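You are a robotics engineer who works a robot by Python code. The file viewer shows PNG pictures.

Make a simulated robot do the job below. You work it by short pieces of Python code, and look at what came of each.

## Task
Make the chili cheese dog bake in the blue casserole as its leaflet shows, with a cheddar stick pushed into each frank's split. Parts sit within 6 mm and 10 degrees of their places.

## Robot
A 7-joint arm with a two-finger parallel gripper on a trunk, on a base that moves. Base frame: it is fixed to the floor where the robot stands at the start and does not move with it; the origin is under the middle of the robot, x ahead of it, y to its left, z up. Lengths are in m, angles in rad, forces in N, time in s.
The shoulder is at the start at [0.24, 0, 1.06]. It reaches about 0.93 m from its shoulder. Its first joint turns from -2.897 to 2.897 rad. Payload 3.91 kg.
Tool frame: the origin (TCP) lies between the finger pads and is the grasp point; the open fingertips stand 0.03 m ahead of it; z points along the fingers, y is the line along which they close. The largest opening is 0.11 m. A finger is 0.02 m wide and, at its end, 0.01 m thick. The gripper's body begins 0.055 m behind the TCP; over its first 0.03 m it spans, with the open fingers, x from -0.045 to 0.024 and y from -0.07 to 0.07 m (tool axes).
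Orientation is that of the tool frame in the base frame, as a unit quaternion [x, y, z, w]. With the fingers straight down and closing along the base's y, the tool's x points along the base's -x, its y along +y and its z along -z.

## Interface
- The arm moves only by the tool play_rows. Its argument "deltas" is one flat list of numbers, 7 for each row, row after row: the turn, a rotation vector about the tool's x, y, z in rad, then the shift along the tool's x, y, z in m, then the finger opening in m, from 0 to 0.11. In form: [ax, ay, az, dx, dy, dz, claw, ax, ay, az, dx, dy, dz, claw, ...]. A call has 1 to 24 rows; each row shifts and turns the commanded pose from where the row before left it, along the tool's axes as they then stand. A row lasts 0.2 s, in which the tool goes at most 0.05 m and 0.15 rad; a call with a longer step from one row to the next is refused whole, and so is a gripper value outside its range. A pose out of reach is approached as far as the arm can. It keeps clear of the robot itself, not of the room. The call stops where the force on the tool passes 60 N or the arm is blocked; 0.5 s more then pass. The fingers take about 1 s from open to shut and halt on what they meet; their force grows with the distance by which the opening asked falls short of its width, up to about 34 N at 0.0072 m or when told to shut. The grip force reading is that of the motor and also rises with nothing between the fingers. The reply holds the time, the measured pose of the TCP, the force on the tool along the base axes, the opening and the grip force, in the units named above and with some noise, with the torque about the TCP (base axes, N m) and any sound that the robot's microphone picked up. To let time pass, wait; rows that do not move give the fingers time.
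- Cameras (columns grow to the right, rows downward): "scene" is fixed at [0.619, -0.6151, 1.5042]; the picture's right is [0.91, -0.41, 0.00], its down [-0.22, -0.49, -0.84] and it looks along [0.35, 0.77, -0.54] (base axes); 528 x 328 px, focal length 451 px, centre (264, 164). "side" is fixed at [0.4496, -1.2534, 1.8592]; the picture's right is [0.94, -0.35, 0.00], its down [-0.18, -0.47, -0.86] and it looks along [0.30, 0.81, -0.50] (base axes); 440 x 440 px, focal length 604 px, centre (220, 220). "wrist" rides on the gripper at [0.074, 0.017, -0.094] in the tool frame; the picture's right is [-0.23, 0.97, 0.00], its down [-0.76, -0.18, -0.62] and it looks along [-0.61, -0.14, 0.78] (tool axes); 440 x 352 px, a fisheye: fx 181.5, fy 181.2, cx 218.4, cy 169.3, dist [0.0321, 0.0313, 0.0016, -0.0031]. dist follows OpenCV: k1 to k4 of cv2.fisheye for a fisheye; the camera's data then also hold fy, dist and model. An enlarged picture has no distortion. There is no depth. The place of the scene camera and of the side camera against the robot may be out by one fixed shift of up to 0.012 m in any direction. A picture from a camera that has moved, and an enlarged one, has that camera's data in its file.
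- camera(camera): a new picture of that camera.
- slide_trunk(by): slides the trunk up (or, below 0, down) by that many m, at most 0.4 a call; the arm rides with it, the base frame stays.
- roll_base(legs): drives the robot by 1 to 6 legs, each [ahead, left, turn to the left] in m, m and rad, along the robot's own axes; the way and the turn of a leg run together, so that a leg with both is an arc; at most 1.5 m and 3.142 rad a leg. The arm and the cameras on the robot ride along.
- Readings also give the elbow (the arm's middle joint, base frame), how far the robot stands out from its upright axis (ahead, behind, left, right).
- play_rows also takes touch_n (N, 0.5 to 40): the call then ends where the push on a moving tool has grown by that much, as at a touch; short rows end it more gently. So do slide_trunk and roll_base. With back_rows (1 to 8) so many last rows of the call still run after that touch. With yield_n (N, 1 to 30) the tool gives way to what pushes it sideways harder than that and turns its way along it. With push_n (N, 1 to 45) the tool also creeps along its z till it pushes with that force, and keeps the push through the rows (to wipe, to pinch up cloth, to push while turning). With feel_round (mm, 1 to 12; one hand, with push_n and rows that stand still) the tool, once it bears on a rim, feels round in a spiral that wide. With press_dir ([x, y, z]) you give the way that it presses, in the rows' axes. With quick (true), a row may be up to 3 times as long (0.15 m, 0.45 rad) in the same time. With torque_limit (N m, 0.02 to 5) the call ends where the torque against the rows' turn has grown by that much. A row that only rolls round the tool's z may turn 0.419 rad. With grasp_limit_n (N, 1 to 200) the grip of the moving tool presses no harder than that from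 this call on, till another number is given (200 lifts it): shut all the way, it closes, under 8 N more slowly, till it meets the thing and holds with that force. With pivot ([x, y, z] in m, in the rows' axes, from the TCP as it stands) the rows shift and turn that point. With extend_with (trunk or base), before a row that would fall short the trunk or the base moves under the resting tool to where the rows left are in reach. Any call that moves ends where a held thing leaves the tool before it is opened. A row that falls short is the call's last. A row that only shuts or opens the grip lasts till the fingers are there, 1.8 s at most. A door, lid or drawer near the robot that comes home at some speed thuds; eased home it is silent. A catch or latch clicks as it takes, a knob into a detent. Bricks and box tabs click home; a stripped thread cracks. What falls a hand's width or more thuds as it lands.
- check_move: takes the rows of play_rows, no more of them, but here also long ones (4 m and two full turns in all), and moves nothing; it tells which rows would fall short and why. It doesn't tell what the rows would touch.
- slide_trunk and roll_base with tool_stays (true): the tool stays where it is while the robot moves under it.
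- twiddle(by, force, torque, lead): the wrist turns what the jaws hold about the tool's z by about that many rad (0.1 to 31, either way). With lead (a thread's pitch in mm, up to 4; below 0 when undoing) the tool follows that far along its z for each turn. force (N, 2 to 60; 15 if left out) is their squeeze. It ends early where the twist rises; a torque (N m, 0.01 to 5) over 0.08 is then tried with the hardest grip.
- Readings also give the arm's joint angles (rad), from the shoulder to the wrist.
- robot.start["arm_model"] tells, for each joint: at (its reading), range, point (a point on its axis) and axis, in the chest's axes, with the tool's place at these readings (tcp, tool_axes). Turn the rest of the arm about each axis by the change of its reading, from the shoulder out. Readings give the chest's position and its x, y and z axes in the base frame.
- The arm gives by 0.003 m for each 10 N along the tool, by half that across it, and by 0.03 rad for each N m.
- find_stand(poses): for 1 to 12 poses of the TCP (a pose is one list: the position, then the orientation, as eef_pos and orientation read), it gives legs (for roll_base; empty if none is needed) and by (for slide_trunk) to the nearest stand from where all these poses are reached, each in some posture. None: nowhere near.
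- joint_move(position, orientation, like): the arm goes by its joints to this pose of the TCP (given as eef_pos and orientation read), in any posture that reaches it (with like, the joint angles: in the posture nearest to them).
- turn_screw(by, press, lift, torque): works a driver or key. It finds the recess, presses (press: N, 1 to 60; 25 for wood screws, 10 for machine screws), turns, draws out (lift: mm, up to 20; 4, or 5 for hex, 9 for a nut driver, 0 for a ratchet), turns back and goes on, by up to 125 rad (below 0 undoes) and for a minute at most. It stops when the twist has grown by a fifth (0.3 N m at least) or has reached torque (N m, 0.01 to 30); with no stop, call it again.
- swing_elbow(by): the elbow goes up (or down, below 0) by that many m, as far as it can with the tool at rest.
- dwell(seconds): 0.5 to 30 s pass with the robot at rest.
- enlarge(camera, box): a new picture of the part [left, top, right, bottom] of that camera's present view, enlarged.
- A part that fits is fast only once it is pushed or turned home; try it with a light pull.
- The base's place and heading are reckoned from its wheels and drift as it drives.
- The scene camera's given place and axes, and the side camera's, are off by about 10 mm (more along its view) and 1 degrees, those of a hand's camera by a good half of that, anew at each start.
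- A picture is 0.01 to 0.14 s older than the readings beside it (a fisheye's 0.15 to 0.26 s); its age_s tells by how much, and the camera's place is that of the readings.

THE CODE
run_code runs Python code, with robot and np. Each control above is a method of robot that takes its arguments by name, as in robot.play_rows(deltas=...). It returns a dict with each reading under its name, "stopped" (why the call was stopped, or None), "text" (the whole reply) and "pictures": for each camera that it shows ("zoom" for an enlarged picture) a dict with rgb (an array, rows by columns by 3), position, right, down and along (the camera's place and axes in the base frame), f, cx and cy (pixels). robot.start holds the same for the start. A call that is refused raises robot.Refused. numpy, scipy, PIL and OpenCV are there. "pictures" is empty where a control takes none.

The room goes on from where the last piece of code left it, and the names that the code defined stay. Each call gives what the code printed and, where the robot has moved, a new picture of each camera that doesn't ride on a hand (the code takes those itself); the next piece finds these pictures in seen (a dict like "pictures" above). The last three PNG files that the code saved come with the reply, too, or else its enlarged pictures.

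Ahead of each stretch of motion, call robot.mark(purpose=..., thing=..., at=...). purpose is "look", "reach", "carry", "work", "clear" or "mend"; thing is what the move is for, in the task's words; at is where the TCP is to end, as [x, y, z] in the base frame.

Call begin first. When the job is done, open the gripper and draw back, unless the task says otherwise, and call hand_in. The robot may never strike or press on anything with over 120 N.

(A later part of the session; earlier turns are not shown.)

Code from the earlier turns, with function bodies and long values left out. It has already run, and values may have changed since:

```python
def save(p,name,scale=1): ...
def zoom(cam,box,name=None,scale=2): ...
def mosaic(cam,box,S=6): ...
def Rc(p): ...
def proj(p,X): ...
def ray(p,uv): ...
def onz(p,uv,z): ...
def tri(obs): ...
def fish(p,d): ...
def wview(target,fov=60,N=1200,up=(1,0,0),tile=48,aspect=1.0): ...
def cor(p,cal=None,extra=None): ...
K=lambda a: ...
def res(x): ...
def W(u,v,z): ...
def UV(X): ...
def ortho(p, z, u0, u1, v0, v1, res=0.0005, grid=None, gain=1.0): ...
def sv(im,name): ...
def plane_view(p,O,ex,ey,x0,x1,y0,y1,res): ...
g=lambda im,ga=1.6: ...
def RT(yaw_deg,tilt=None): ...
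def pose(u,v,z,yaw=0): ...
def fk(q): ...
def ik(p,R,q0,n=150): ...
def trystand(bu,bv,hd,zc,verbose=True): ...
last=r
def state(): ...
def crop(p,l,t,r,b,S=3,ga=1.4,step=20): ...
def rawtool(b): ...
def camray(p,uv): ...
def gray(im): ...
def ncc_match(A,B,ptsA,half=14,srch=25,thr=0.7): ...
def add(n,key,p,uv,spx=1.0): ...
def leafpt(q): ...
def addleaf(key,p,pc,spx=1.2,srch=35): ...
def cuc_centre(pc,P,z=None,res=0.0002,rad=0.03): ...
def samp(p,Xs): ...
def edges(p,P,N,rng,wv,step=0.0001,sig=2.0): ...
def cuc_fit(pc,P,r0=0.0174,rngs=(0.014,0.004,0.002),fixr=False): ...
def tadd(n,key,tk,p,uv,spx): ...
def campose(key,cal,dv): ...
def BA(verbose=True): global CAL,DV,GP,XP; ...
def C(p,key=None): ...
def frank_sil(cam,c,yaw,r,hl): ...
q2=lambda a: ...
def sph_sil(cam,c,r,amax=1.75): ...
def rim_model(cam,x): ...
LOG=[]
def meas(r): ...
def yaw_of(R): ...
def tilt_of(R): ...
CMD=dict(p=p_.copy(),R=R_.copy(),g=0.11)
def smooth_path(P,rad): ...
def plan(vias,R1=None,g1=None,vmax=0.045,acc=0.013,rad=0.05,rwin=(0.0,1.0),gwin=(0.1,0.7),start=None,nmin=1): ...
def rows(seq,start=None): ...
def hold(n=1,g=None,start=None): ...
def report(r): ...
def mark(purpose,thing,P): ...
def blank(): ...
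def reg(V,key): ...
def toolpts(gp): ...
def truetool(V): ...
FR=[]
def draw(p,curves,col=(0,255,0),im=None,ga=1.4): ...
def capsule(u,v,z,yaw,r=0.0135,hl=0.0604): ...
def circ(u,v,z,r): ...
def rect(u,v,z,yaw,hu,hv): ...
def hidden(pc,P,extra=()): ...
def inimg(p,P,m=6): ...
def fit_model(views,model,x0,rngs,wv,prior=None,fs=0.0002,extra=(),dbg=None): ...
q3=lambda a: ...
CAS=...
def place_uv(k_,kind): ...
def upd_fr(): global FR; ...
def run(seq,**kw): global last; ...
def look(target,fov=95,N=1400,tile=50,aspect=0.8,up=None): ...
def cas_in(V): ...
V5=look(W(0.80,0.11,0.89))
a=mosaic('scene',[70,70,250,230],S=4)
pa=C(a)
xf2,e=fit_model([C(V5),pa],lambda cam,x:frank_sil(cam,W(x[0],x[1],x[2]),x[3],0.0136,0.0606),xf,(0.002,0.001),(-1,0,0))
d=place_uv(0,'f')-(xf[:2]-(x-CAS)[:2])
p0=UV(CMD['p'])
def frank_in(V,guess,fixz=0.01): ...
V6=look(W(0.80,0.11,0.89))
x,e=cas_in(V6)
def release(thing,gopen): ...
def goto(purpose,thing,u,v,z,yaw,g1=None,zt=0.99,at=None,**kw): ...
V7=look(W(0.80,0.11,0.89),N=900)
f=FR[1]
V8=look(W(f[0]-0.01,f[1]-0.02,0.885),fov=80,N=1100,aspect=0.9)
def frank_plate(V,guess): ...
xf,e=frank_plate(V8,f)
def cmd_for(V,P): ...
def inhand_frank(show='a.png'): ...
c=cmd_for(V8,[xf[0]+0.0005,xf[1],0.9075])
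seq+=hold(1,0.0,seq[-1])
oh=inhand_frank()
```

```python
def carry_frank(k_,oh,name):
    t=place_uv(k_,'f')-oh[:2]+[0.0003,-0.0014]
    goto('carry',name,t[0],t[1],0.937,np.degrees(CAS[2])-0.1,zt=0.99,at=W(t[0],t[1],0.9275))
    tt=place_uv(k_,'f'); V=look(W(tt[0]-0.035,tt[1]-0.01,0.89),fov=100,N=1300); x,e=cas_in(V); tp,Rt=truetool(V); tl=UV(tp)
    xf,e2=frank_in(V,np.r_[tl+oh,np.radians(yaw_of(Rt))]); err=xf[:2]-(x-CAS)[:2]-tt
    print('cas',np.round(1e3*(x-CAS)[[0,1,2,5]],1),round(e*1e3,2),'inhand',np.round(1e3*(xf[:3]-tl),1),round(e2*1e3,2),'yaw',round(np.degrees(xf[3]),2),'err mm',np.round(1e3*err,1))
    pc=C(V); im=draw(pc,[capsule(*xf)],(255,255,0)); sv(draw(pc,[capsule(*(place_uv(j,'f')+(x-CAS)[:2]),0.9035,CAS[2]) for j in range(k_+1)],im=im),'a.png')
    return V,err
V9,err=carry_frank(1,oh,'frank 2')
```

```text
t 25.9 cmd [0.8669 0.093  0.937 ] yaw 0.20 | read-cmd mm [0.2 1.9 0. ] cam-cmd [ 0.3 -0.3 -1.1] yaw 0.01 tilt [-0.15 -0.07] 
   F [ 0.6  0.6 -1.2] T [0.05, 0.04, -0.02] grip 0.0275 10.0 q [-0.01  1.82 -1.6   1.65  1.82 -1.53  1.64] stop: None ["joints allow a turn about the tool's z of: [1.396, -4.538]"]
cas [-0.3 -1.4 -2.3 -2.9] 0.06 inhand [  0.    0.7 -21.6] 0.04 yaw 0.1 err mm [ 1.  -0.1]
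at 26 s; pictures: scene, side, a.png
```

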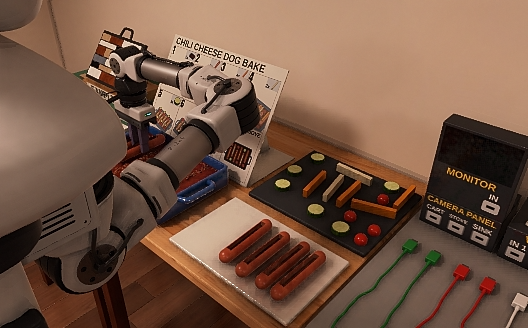

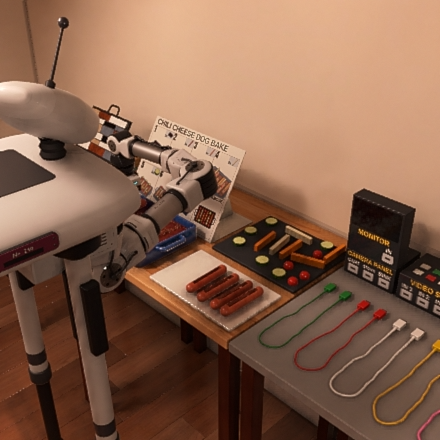

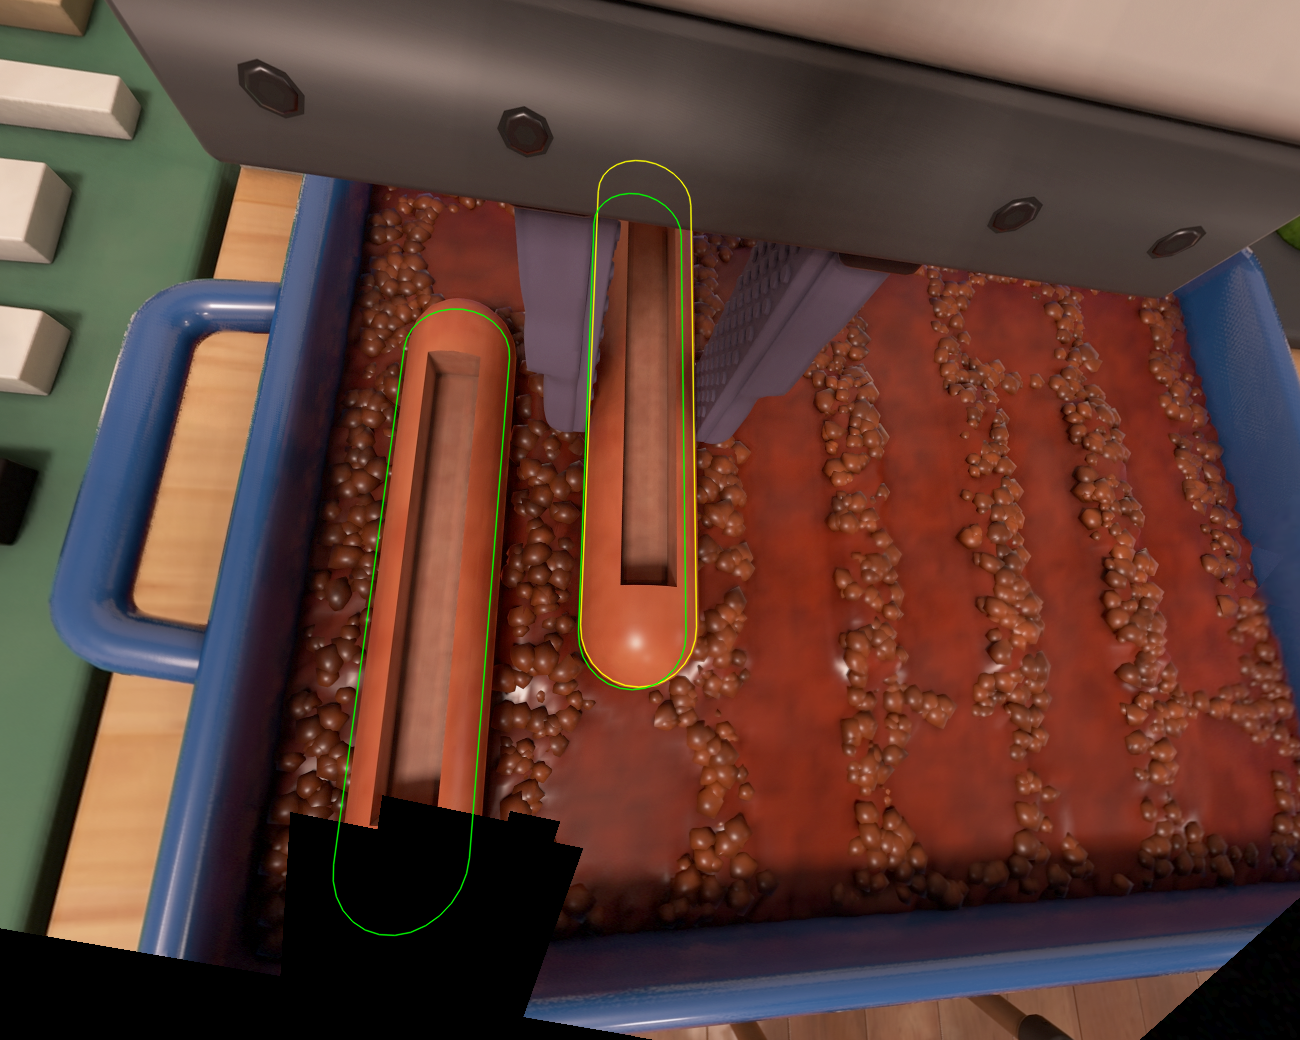

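```python
def setdown(err,zlow,tn=2.5):
    p0=UV(CMD['p']); c=p0[:2]-err
    return run(plan([W(c[0],c[1],p0[2]-0.004),W(c[0],c[1],zlow)],vmax=0.005,acc=0.005,rad=0.002),touch_n=tn)
def approach_frank(i,name,gopen=0.038,dv=0.0):
    f=FR[i]; goto('reach',name,f[0],f[1]-0.0015+dv,0.945,np.degrees(f[3]),g1=gopen,at=W(f[0],f[1],0.907))
    V=look(W(f[0]-0.01,f[1]-0.02,0.885),fov=80,N=1100,aspect=0.9); xf,e=frank_plate(V,f); tp,Rt=truetool(V)
    print('frank',xf,round(e*1e3,3),'rel mm',np.round(1e3*(xf[:3]-UV(tp)),1),'yaw diff',round(np.degrees(xf[3])-yaw_of(Rt),2)); sv(draw(C(V),[capsule(*xf)]),'b.png'); return V,xf
r=setdown(np.array([0.0008,-0.0008]),0.923)
assert r['stopped']
release('frank 2',0.038)
V=look(W(0.83,0.085,0.89),N=900); sv(g(V['rgb'],1.4),'a.png')
V,xf=approach_frank(2,'frank 3')
```

```text
t 27.3 cmd [0.8661 0.0938 0.9273] yaw 0.20 | read-cmd mm [-1.7  0.7  0.1] cam-cmd [ 0.   1.3 -0.1] yaw 0.10 tilt [-0.1  0. ] 
   F [0.3 0.2 0.4] T [0.04, -0.01, 0.03] grip 0.0275 10.3 q [-0.01  1.81 -1.61  1.65  1.8  -1.52  1.64] stop: stopped in row 4: the force on the tool changed by as much as was asked; the commanded pose now lies on the row's line, as far along as the tool got ["joints allow a turn about the tool's z of: [1.396, -4.538]", "stopped in row 4: the force on the tool changed by as much as was asked; the commanded pose now lies on the row's line, as far along as the tool got"]
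t 27.8 cmd [0.8661 0.0938 0.9273] yaw 0.20 | read-cmd mm [-1.8  0.8  0.1] cam-cmd [-0.1  1.3 -0.2] yaw 0.10 tilt [-0.1  0. ] 
   F [ 0.2 -0.7  0.2] T [-0.02, 0.03, 0.01] grip 0.0383 0.1 q [-0.01  1.81 -1.61  1.65  1.8  -1.52  1.64] stop: None ['mean force: [0.13, 0.06, 0.2]', "joints allow a turn about the tool's z of: [1.396, -4.538]"]
t 31.2 cmd [ 0.8218 -0.3333  0.945 ] yaw 2.13 | read-cmd mm [-1.2  2.6  0.2] cam-cmd [-1.3  1.4 -0.2] yaw 2.18 tilt [-0.33  0.16] 
   F [-1.  -0.1  0.2] T [0.01, 0.02, 0.02] grip 0.0383 0.0 q [ 1.31  1.7  -1.32  2.4   1.85 -1.65  1.07] stop: None ["joints allow a turn about the tool's z of: [1.92, -4.014]"]
frank [ 0.8212 -0.3313  0.8814  0.0374] 0.044 rel mm [  0.7   0.6 -63.4] yaw diff -0.03
at 31 s; pictures: scene, side, a.png, b.png
```

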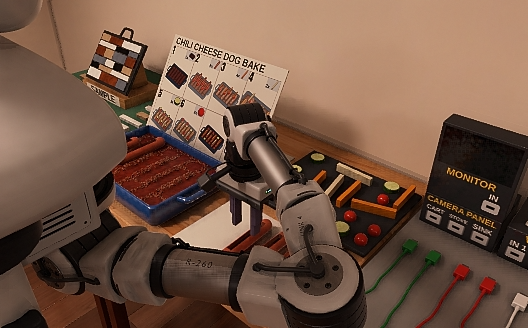

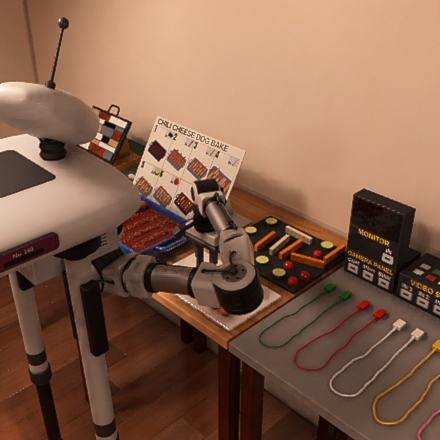

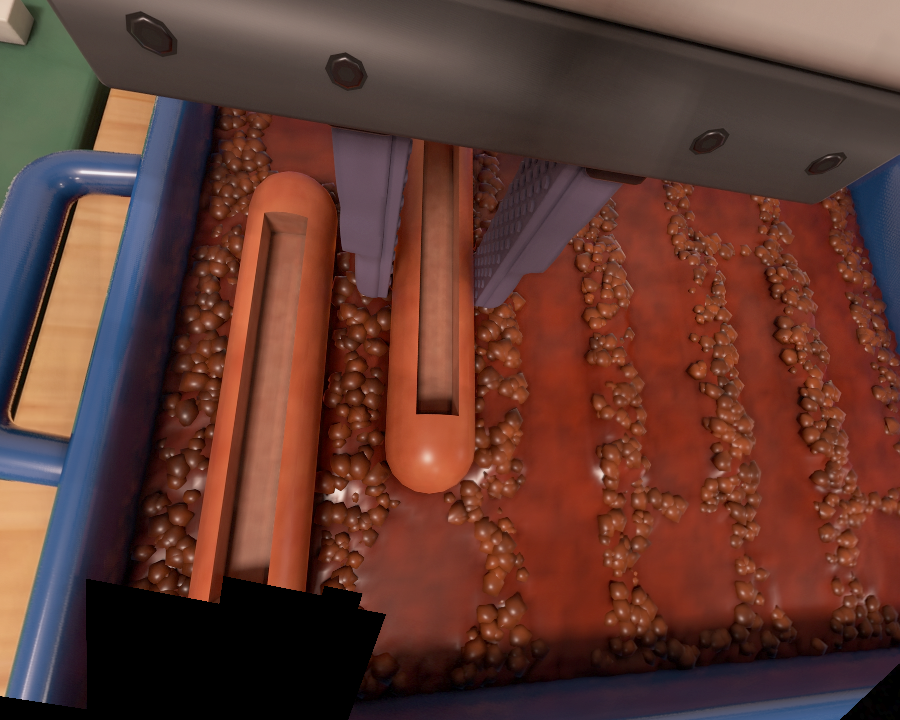

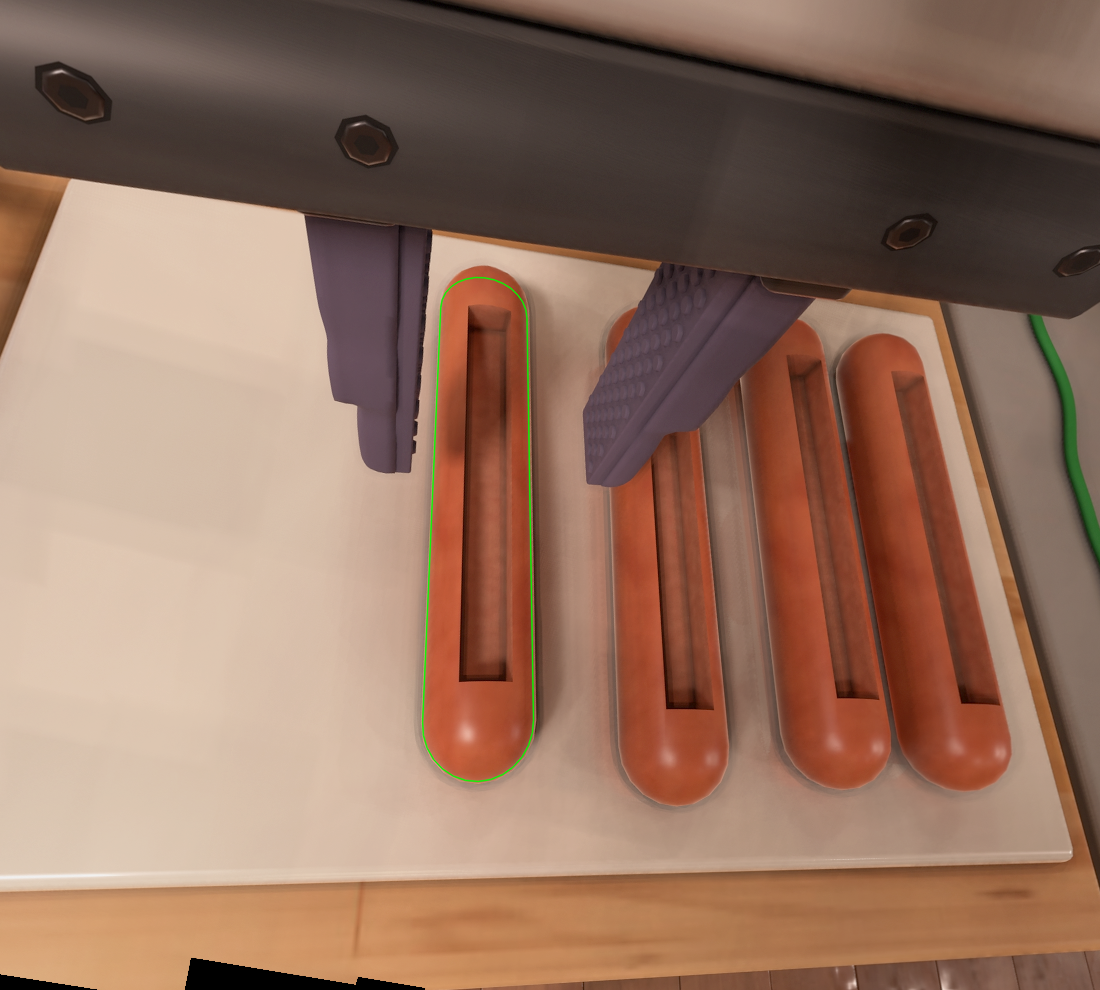

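```python
def grasp_frank(V,xf,dv=0.0):
    c=cmd_for(V,[xf[0],xf[1]+dv,0.9075])
    seq=plan([W(*c)],vmax=0.02,acc=0.009); seq+=hold(1,0.0,seq[-1]); r=run(seq); return inhand_frank('c.png')
oh=grasp_frank(V,xf)
assert 0.025<last['grip_width']<0.029
V,err=carry_frank(2,oh,'frank 3')
```

```text
t 33.9 cmd [ 0.8225 -0.3328  0.9077] yaw 2.13 | read-cmd mm [-1.4  2.4  0.7] cam-cmd [-1.2  0.9  0.9] yaw 2.17 tilt [-0.25 -0.07] 
   F [ 0.7 -0.1  1.1] T [0.03, -0.03, 0.03] grip 0.0272 10.0 q [ 1.3   1.65 -1.42  2.42  1.74 -1.61  1.08] stop: None ["joints allow a turn about the tool's z of: [1.92, -4.014]"]
in hand: offset mm [ -0.1   0.4 -24.8] yaw diff 0.1 res 0.05
t 37.2 cmd [0.8192 0.0444 0.937 ] yaw 0.20 | read-cmd mm [-1.   2.2 -0.5] cam-cmd [-1.4  1.  -0.2] yaw 0.07 tilt [0.02 0.17] 
   F [-0.7  0.4 -0.7] T [-0.02, 0.01, -0.02] grip 0.0272 10.3 q [ 0.13  1.86 -1.56  1.91  1.84 -1.49  1.76] stop: None ["joints allow a turn about the tool's z of: [1.222, -4.712]"]
cas [-1.4  0.1 -0.2 -0.8] 0.03 inhand [  0.1   0.7 -22.4] 0.05 yaw 0.17 err mm [ 0.5 -0.2]
at 37 s; pictures: scene, side, c.png, a.png
```

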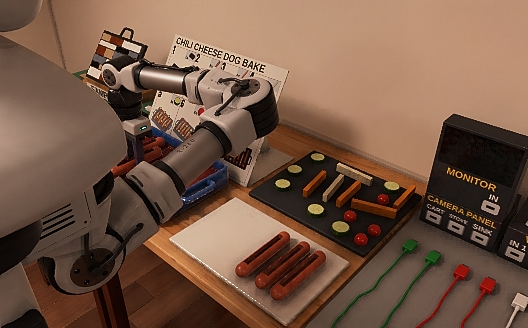

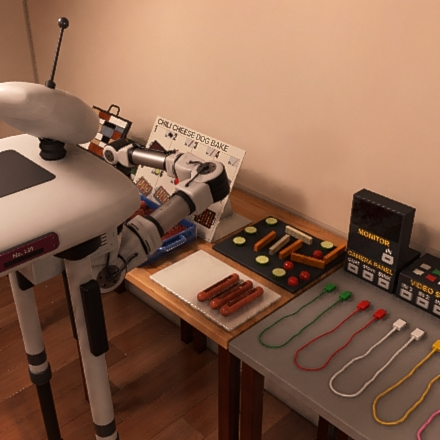

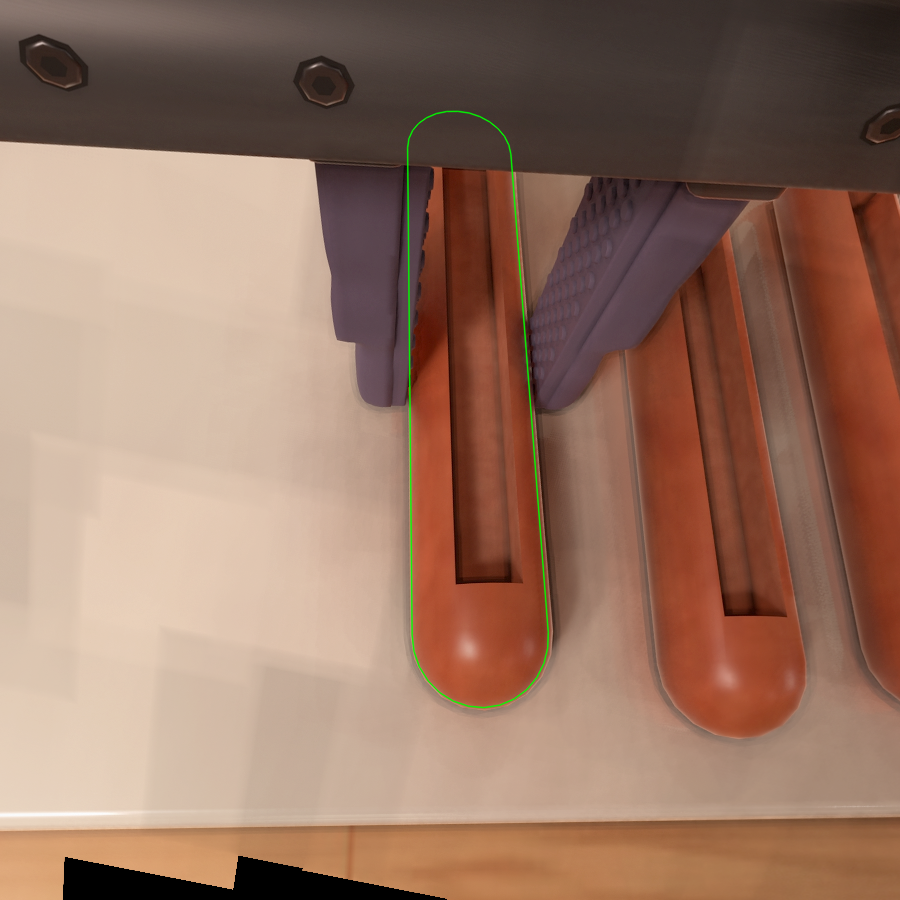

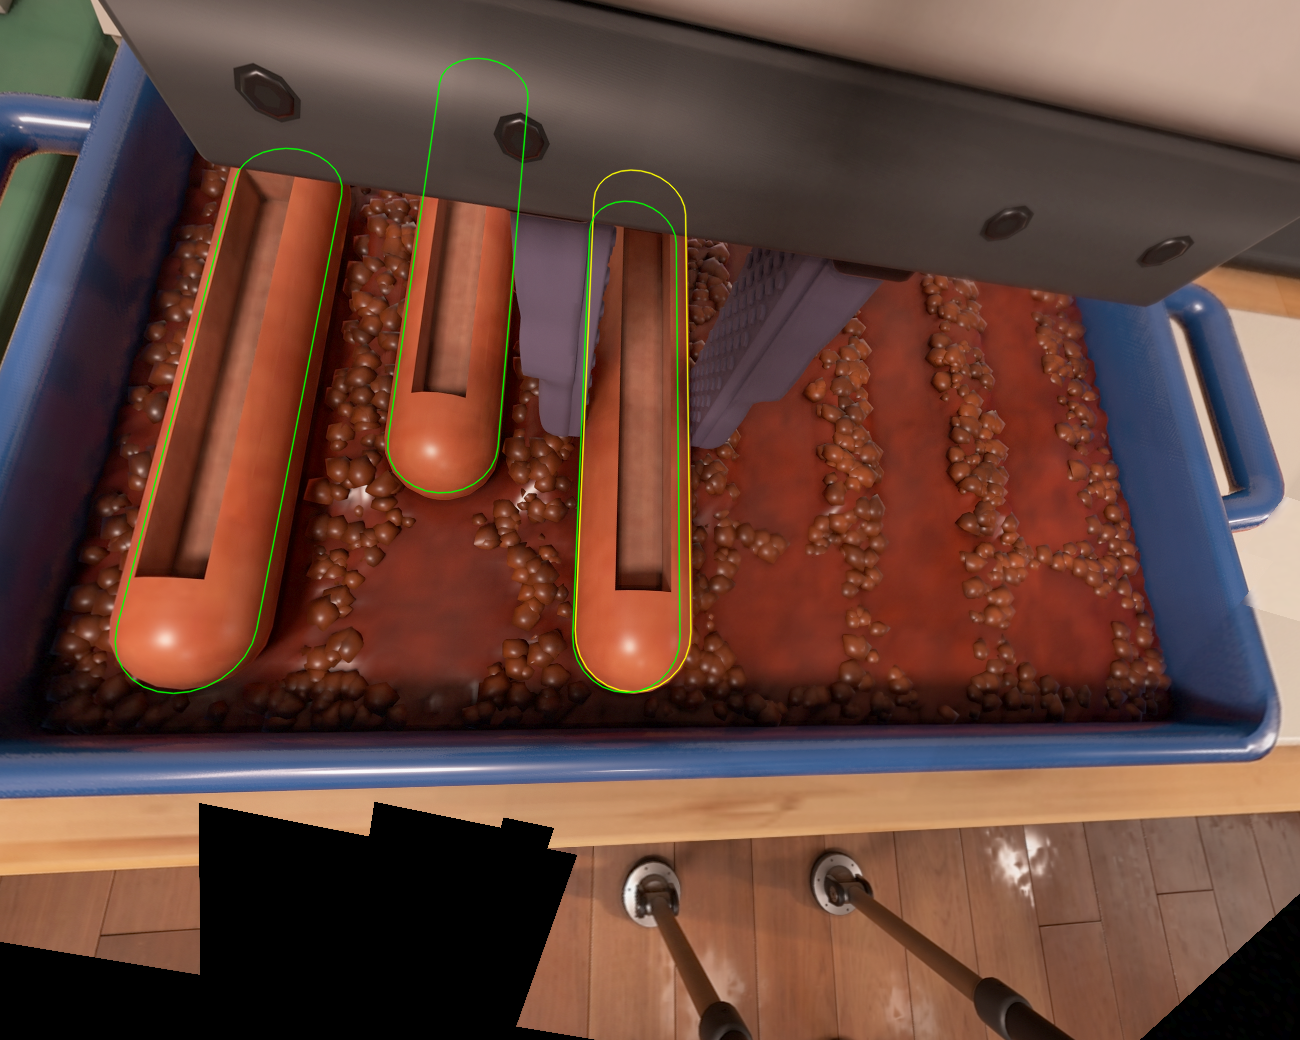

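```python
KEEP={'f3':V}
_rep=report
def report(r):
    p,R=meas(r); b=robot.camera(camera='wrist')['pictures']['wrist']; p2,R2=rawtool(b); LOG.append((r,b,dict(CMD)))
    extra=[l for l in r['text'].split('\n') if not l.split(':')[0] in ('time_s','eef_pos','orientation','force','torque','grip_width','gripper_force','joint angles','elbow','trunk travel left (down, up)','robot x, y, heading','stands out','chest position','chest axes',"joints allow a turn about the tool's z of")]
    print('t %.1f cmd'%r['time_s'],UV(CMD['p']),'yaw %.2f'%yaw_of(CMD['R']),'| off',np.round(1e3*UV(p-CMD['p']),1),np.round(1e3*UV(p2-CMD['p']),1),'yaw %.2f'%yaw_of(R2),'tilt',np.round(tilt_of(R2),2),'F',np.round(UV(np.array(r['force'])),1),'grip',r['grip_width'],r['gripper_force'],[x[:90] for x in extra])
r=setdown(err,0.923); assert r['stopped']
release('frank 3',0.038)
V,xf=approach_frank(3,'frank 4')
```

```text
t 38.6 cmd [0.8187 0.0446 0.9284] yaw 0.20 | off [-1.   1.6  0.3] [-0.5  1.8 -0.3] yaw 0.14 tilt [-0.02  0.19] F [-0.7  0.4  0.9] grip 0.0272 10.3 ['stopped in row 4: the force on the tool changed by as much as was asked; the commanded pos']
t 39.1 cmd [0.8187 0.0446 0.9284] yaw 0.20 | off [-0.9  1.5  0.3] [-0.5  1.8 -0.3] yaw 0.13 tilt [-0.01  0.19] F [ 0.6 -0.1 -0.3] grip 0.0385 0.0 ['mean force: [0.07, 0.4, 0.39]']
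t 42.5 cmd [ 0.817  -0.3854  0.945 ] yaw 0.41 | off [-1.5 -1.3 -0.3] [-1.1 -0.3  0.2] yaw 0.14 tilt [-0.15  0.26] F [ 0.9 -0.1 -0.2] grip 0.0385 0.2 []
frank [ 0.8159 -0.3835  0.8822  0.0065] 0.049 rel mm [  0.1   2.2 -63. ] yaw diff 0.23
at 43 s; pictures: scene, side, b.png
```

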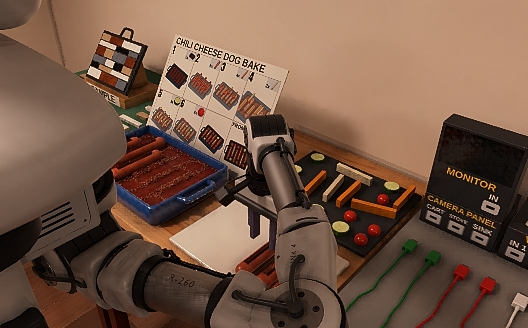

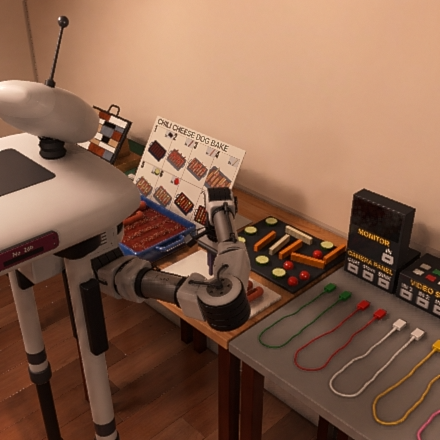

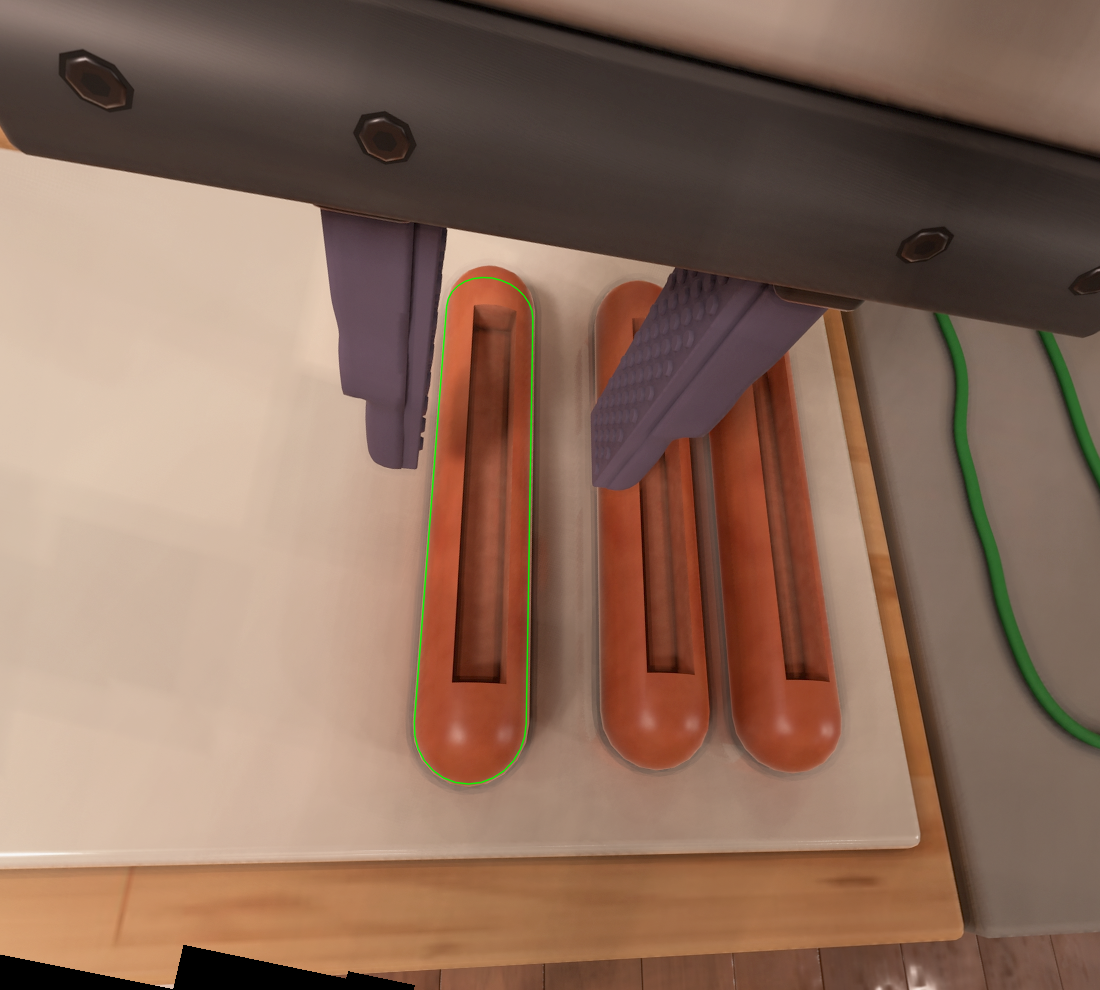

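```python
oh=grasp_frank(V,xf,dv=-0.0004)
assert 0.025<last['grip_width']<0.029
V,err=carry_frank(3,oh,'frank 4'); KEEP['f4']=V
```

```text
t 45.3 cmd [ 0.8171 -0.3836  0.9073] yaw 0.41 | off [-1.  -0.5 -0.9] [-0.4  0.3 -0.9] yaw 0.35 tilt [-0.06  0.12] F [-0.   0.7  0. ] grip 0.0274 10.4 []
in hand: offset mm [  0.2   0.4 -23.7] yaw diff 0.15 res 0.075
t 48.6 cmd [ 0.8671 -0.0039  0.937 ] yaw 0.20 | off [-1.2  0.8  0.2] [-0.3  1.1  0.3] yaw 0.39 tilt [-0.01  0.07] F [0.7 0.2 0.5] grip 0.0274 9.8 []
cas [ 0.2  0.3 -0.8  0.1] 0.06 inhand [  0.3   0.8 -20.8] 0.04 yaw 0.54 err mm [-0.1 -0.2]
at 49 s; pictures: scene, side, c.png, a.png
```

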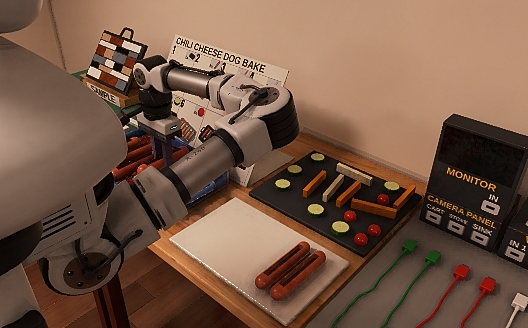

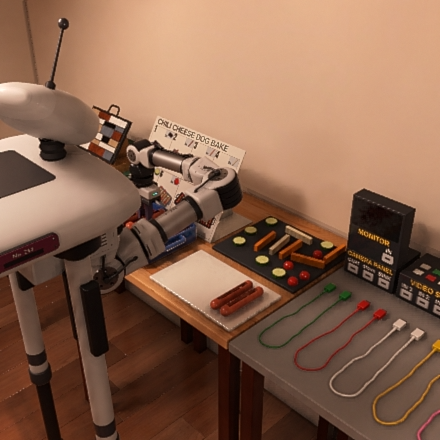

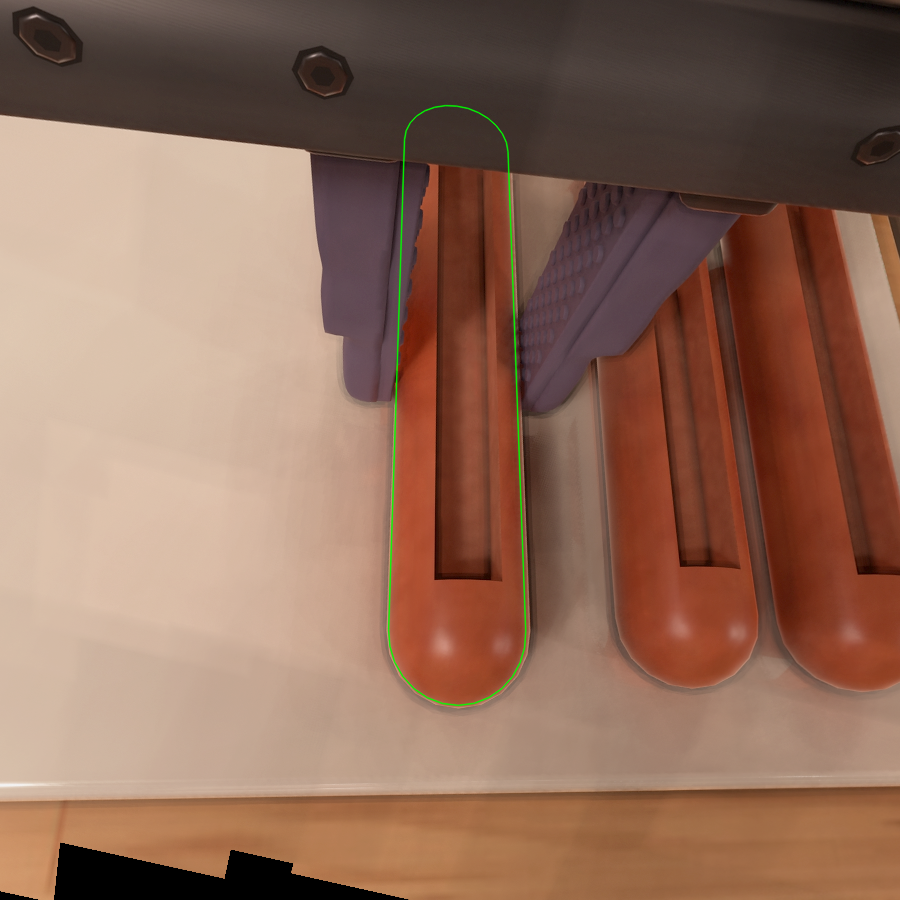

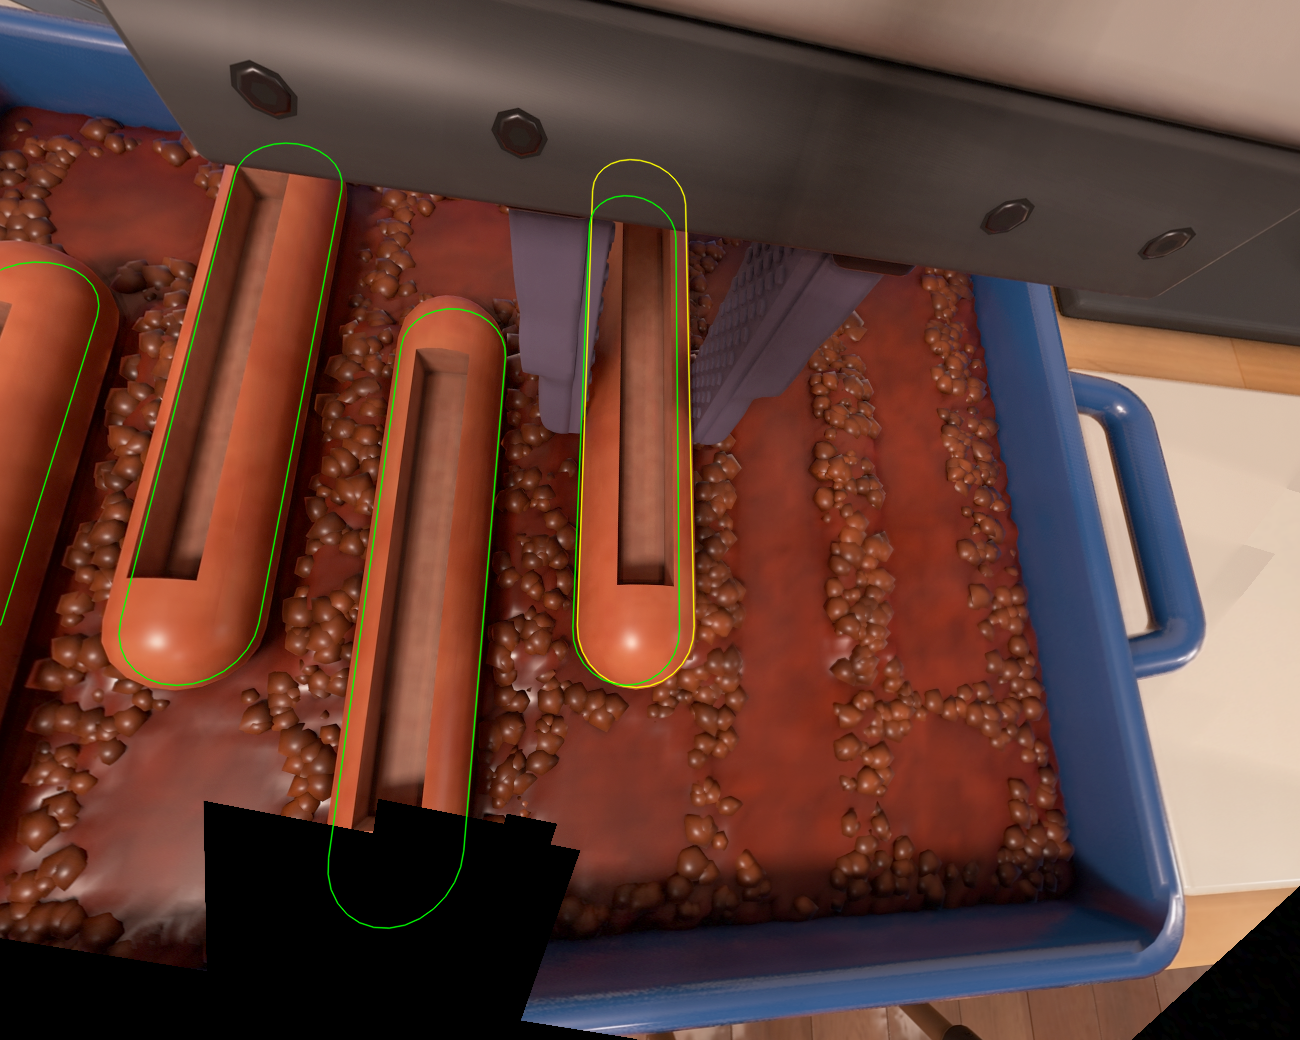

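```python
r=setdown(err,0.923); assert r['stopped']
release('frank 4',0.038)
V,xf=approach_frank(4,'frank 5',gopen=0.034,dv=0.0015+0.0027)
xf6,e=frank_plate(V,FR[5]); tp,Rt=truetool(V); print(xf6,e,UV(tp),tilt_of(Rt))
```

```text
t 50.0 cmd [ 0.8672 -0.0037  0.9265] yaw 0.20 | off [-1.3  1.1  0.7] [-0.4 -0.3 -0.7] yaw 0.37 tilt [0.03 0.23] F [ 0.4  0.6 -0.2] grip 0.0274 10.0 ['stopped in row 4: the force on the tool changed by as much as was asked; the commanded pos']
t 50.8 cmd [ 0.8672 -0.0037  0.9265] yaw 0.20 | off [-1.3  1.1  0.7] [-0.4 -0.3 -0.8] yaw 0.37 tilt [0.02 0.23] F [-0.7 -0.3 -0.7] grip 0.0381 0.0 ['mean force: [-0.24, -0.18, -0.29]']
t 54.3 cmd [ 0.821  -0.4291  0.945 ] yaw -0.26 | off [-0.2 -0.4  0.5] [-1.2  0.9 -1.5] yaw -0.35 tilt [-0.18  0.09] F [ 0.3 -0.   0.8] grip 0.0341 0.1 []
frank [ 0.8193 -0.4303  0.8816 -0.0022] 0.126 rel mm [ -0.5  -2.1 -61.9] yaw diff 0.22
[ 0.819  -0.468   0.8814 -0.0086] 0.00013511837199321186 [ 0.8197 -0.4282  0.9435] [-0.1792  0.092 ]
at 54 s; pictures: scene, side, b.png
```

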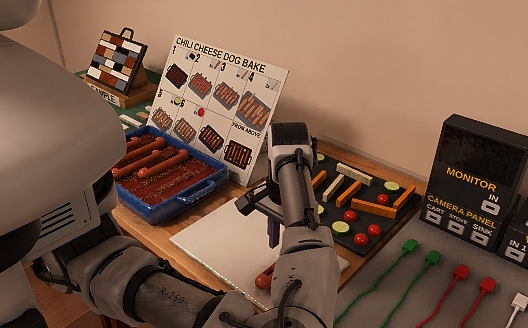

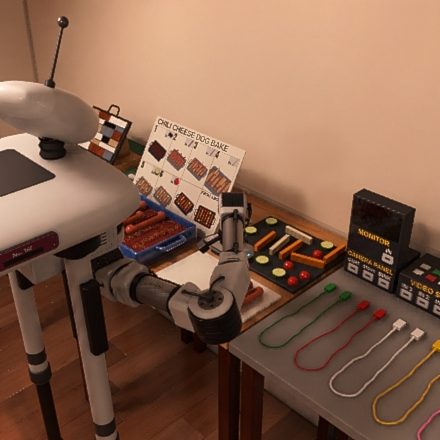

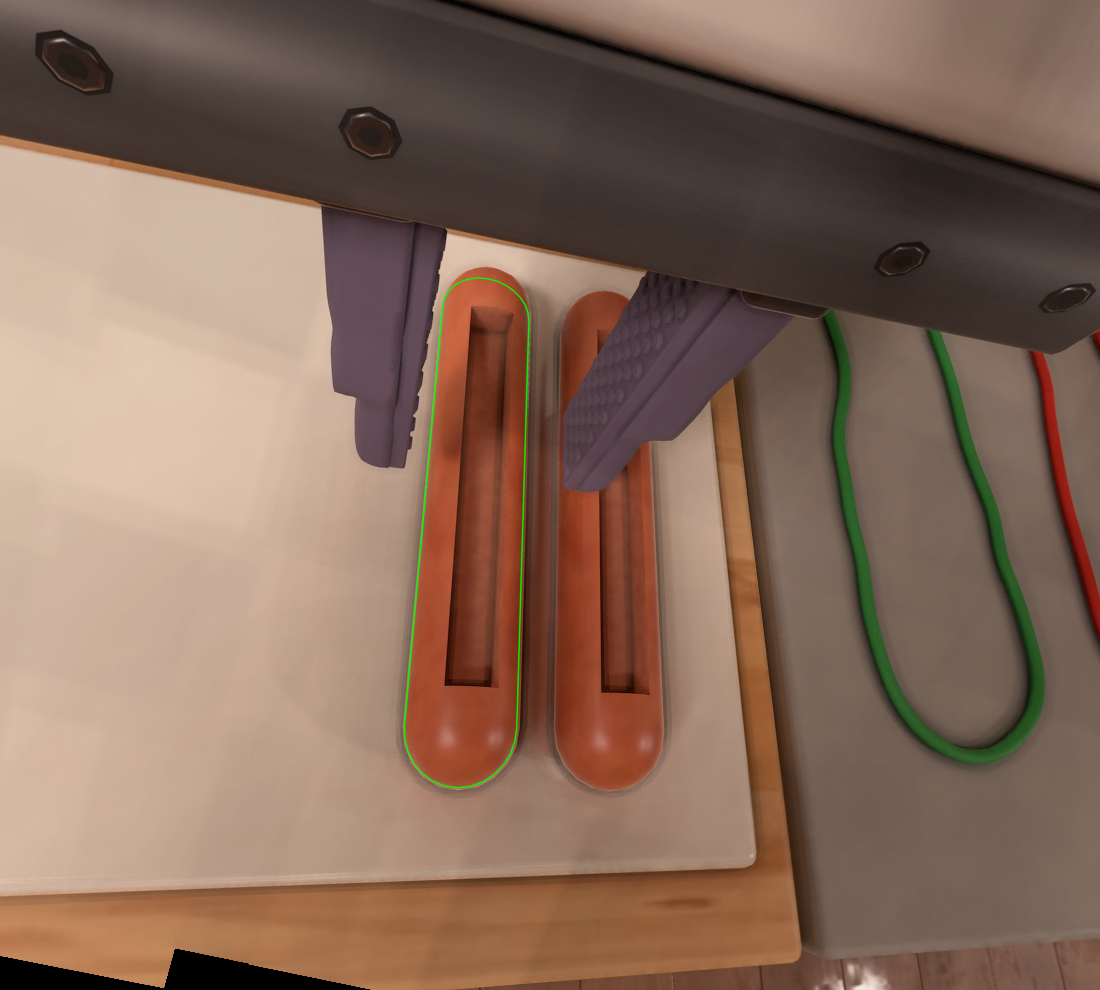

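```python
c=cmd_for(V,[xf[0],(xf[1]+xf6[1])/2+0.0219,0.9075])
r=run(plan([W(c[0],c[1],0.932),W(*c)],vmax=0.005,acc=0.005,rad=0.003),touch_n=5)
if not r['stopped']:
    seq=[dict(p=W(c[0],c[1]-0.001,c[2]),R=CMD['R'],g=0.0)]; seq+=hold(1,0.0,seq[-1]); r=run(seq)
oh=inhand_frank('c.png')
```

```text
t 56.2 cmd [ 0.8205 -0.4282  0.909 ] yaw -0.26 | off [-1.9  0.7  1.4] [-0.7  1.4  0.4] yaw -0.41 tilt [-0.15  0.  ] F [0. 0. 0.] grip 0.0341 0.1 []
t 57.6 cmd [ 0.8205 -0.4292  0.909 ] yaw -0.26 | off [-0.7  1.1 -0.2] [-1.2  1.2 -0.2] yaw -0.33 tilt [-0.2   0.03] F [ 0.7 -0.5 -0.7] grip 0.0274 10.5 []
in hand: offset mm [  0.4   0.5 -24.7] yaw diff -0.01 res 0.057
at 58 s; pictures: scene, side, c.png
```

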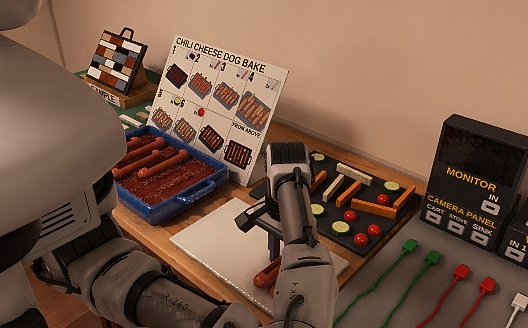

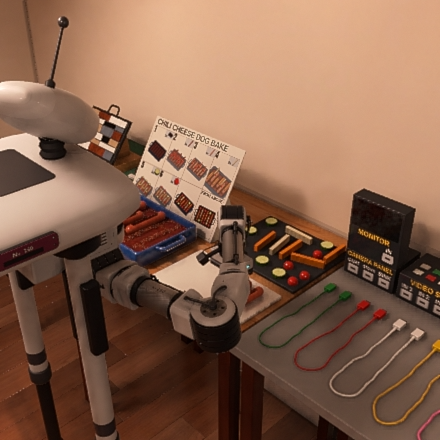

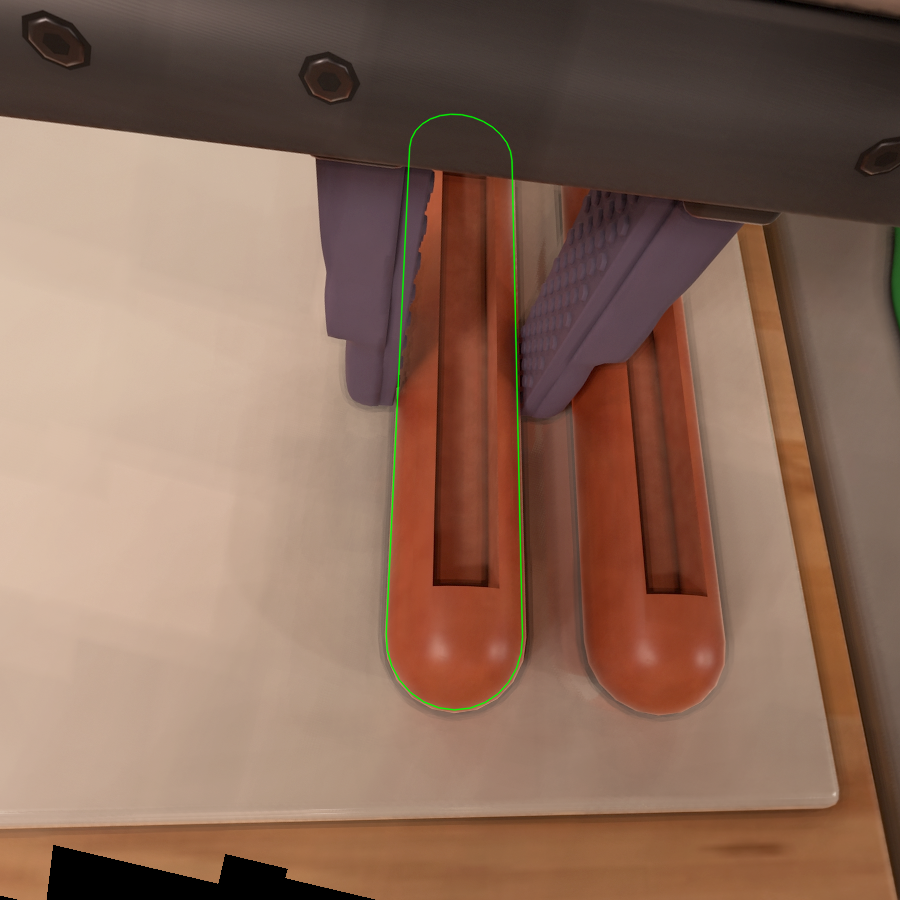

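```python
V,err=carry_frank(4,oh,'frank 5'); KEEP['f5']=V
```

```text
t 60.9 cmd [ 0.8192 -0.0527  0.937 ] yaw 0.20 | off [-1.5  0.7  0.6] [-0.4  1.3 -2.4] yaw 0.01 tilt [0.27 0.1 ] F [ 1.3  0.2 -0.9] grip 0.0274 10.3 []
cas [-0.   1.4 -0.9  0. ] 0.02 inhand [  0.6   0.7 -23.5] 0.04 yaw -0.0 err mm [ 0.2 -1.2]
at 61 s; pictures: scene, side, a.png
```

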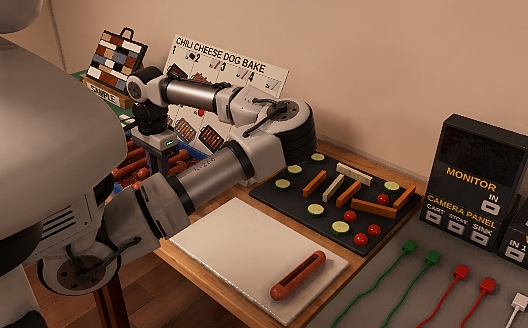

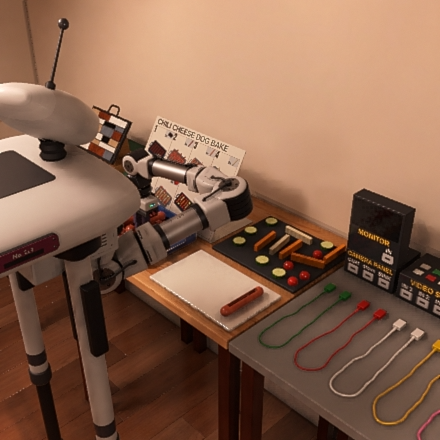

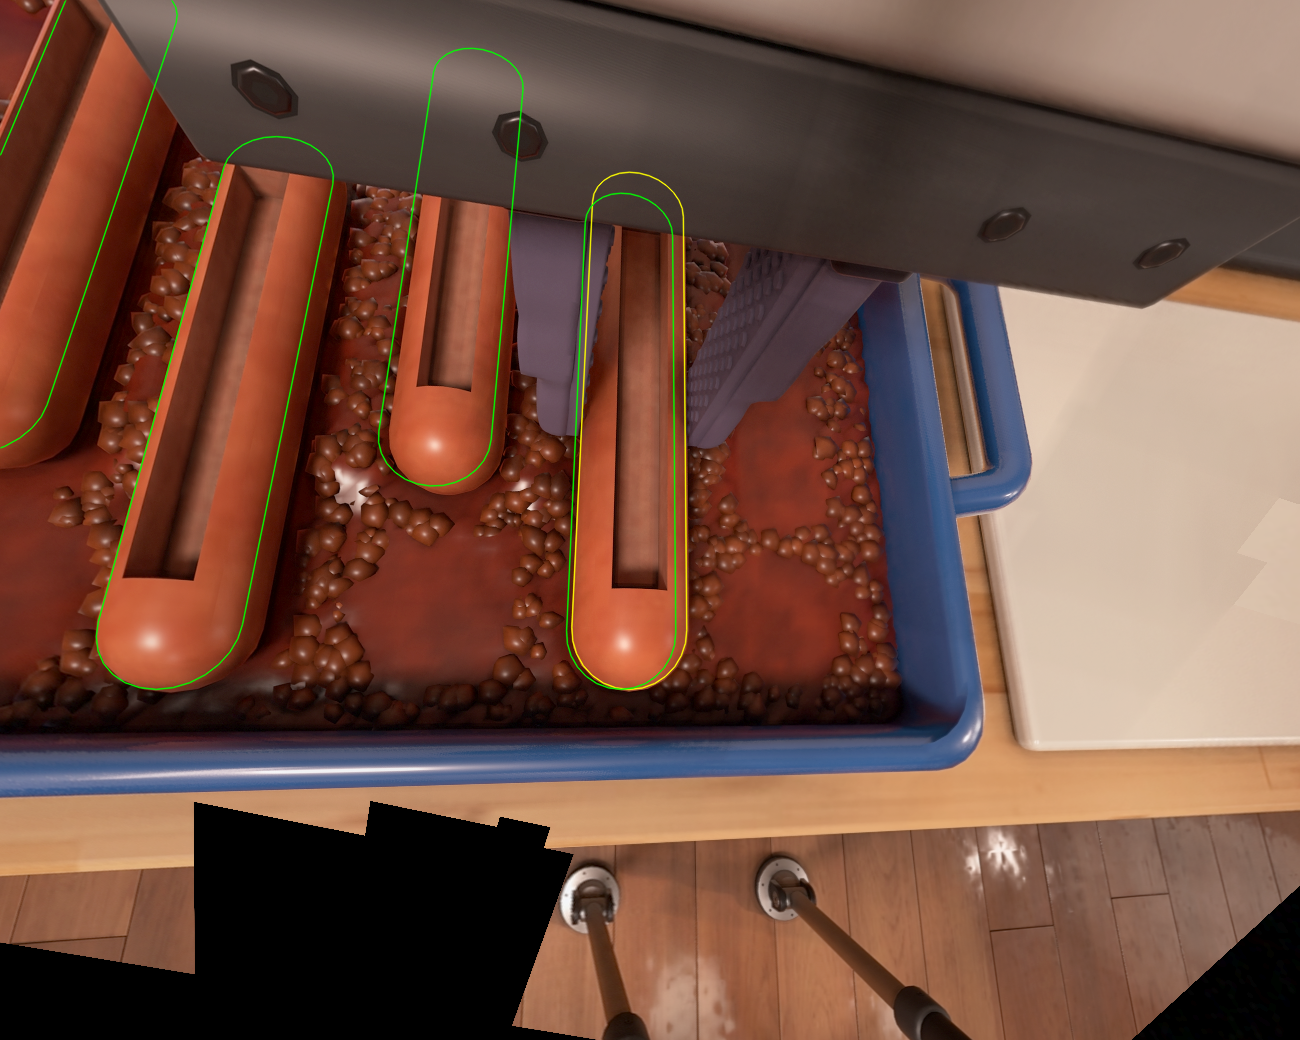

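```python
r=setdown(err*0.3,0.923); assert r['stopped']
release('frank 5',0.038)
V,xf=approach_frank(5,'frank 6',dv=0.0008)
```

```text
t 62.2 cmd [ 0.8192 -0.0523  0.9288] yaw 0.20 | off [-1.4  1.1  0.1] [-1.   0.2 -0.1] yaw 0.07 tilt [0.26 0.11] F [-0.1  0.4 -0.5] grip 0.0274 10.2 ['stopped in row 4: the force on the tool changed by as much as was asked; the commanded pos']
t 62.8 cmd [ 0.8192 -0.0523  0.9288] yaw 0.20 | off [-1.4  1.1  0. ] [-0.9  0.1 -0.2] yaw 0.06 tilt [0.27 0.1 ] F [ 0.9  0.  -0.1] grip 0.0386 0.0 ['mean force: [-0.14, -0.24, 0.0]']
t 66.0 cmd [ 0.8206 -0.4707  0.945 ] yaw -0.57 | off [-0.4  1.   1.4] [-0.9 -0.   0.3] yaw -0.40 tilt [-0.13 -0.03] F [0.1 0.1 0. ] grip 0.0386 0.1 []
frank [ 0.8195 -0.4699  0.8817 -0.0105] 0.09 rel mm [ -0.2   0.8 -63.7] yaw diff -0.2
at 66 s; pictures: scene, side, b.png
```

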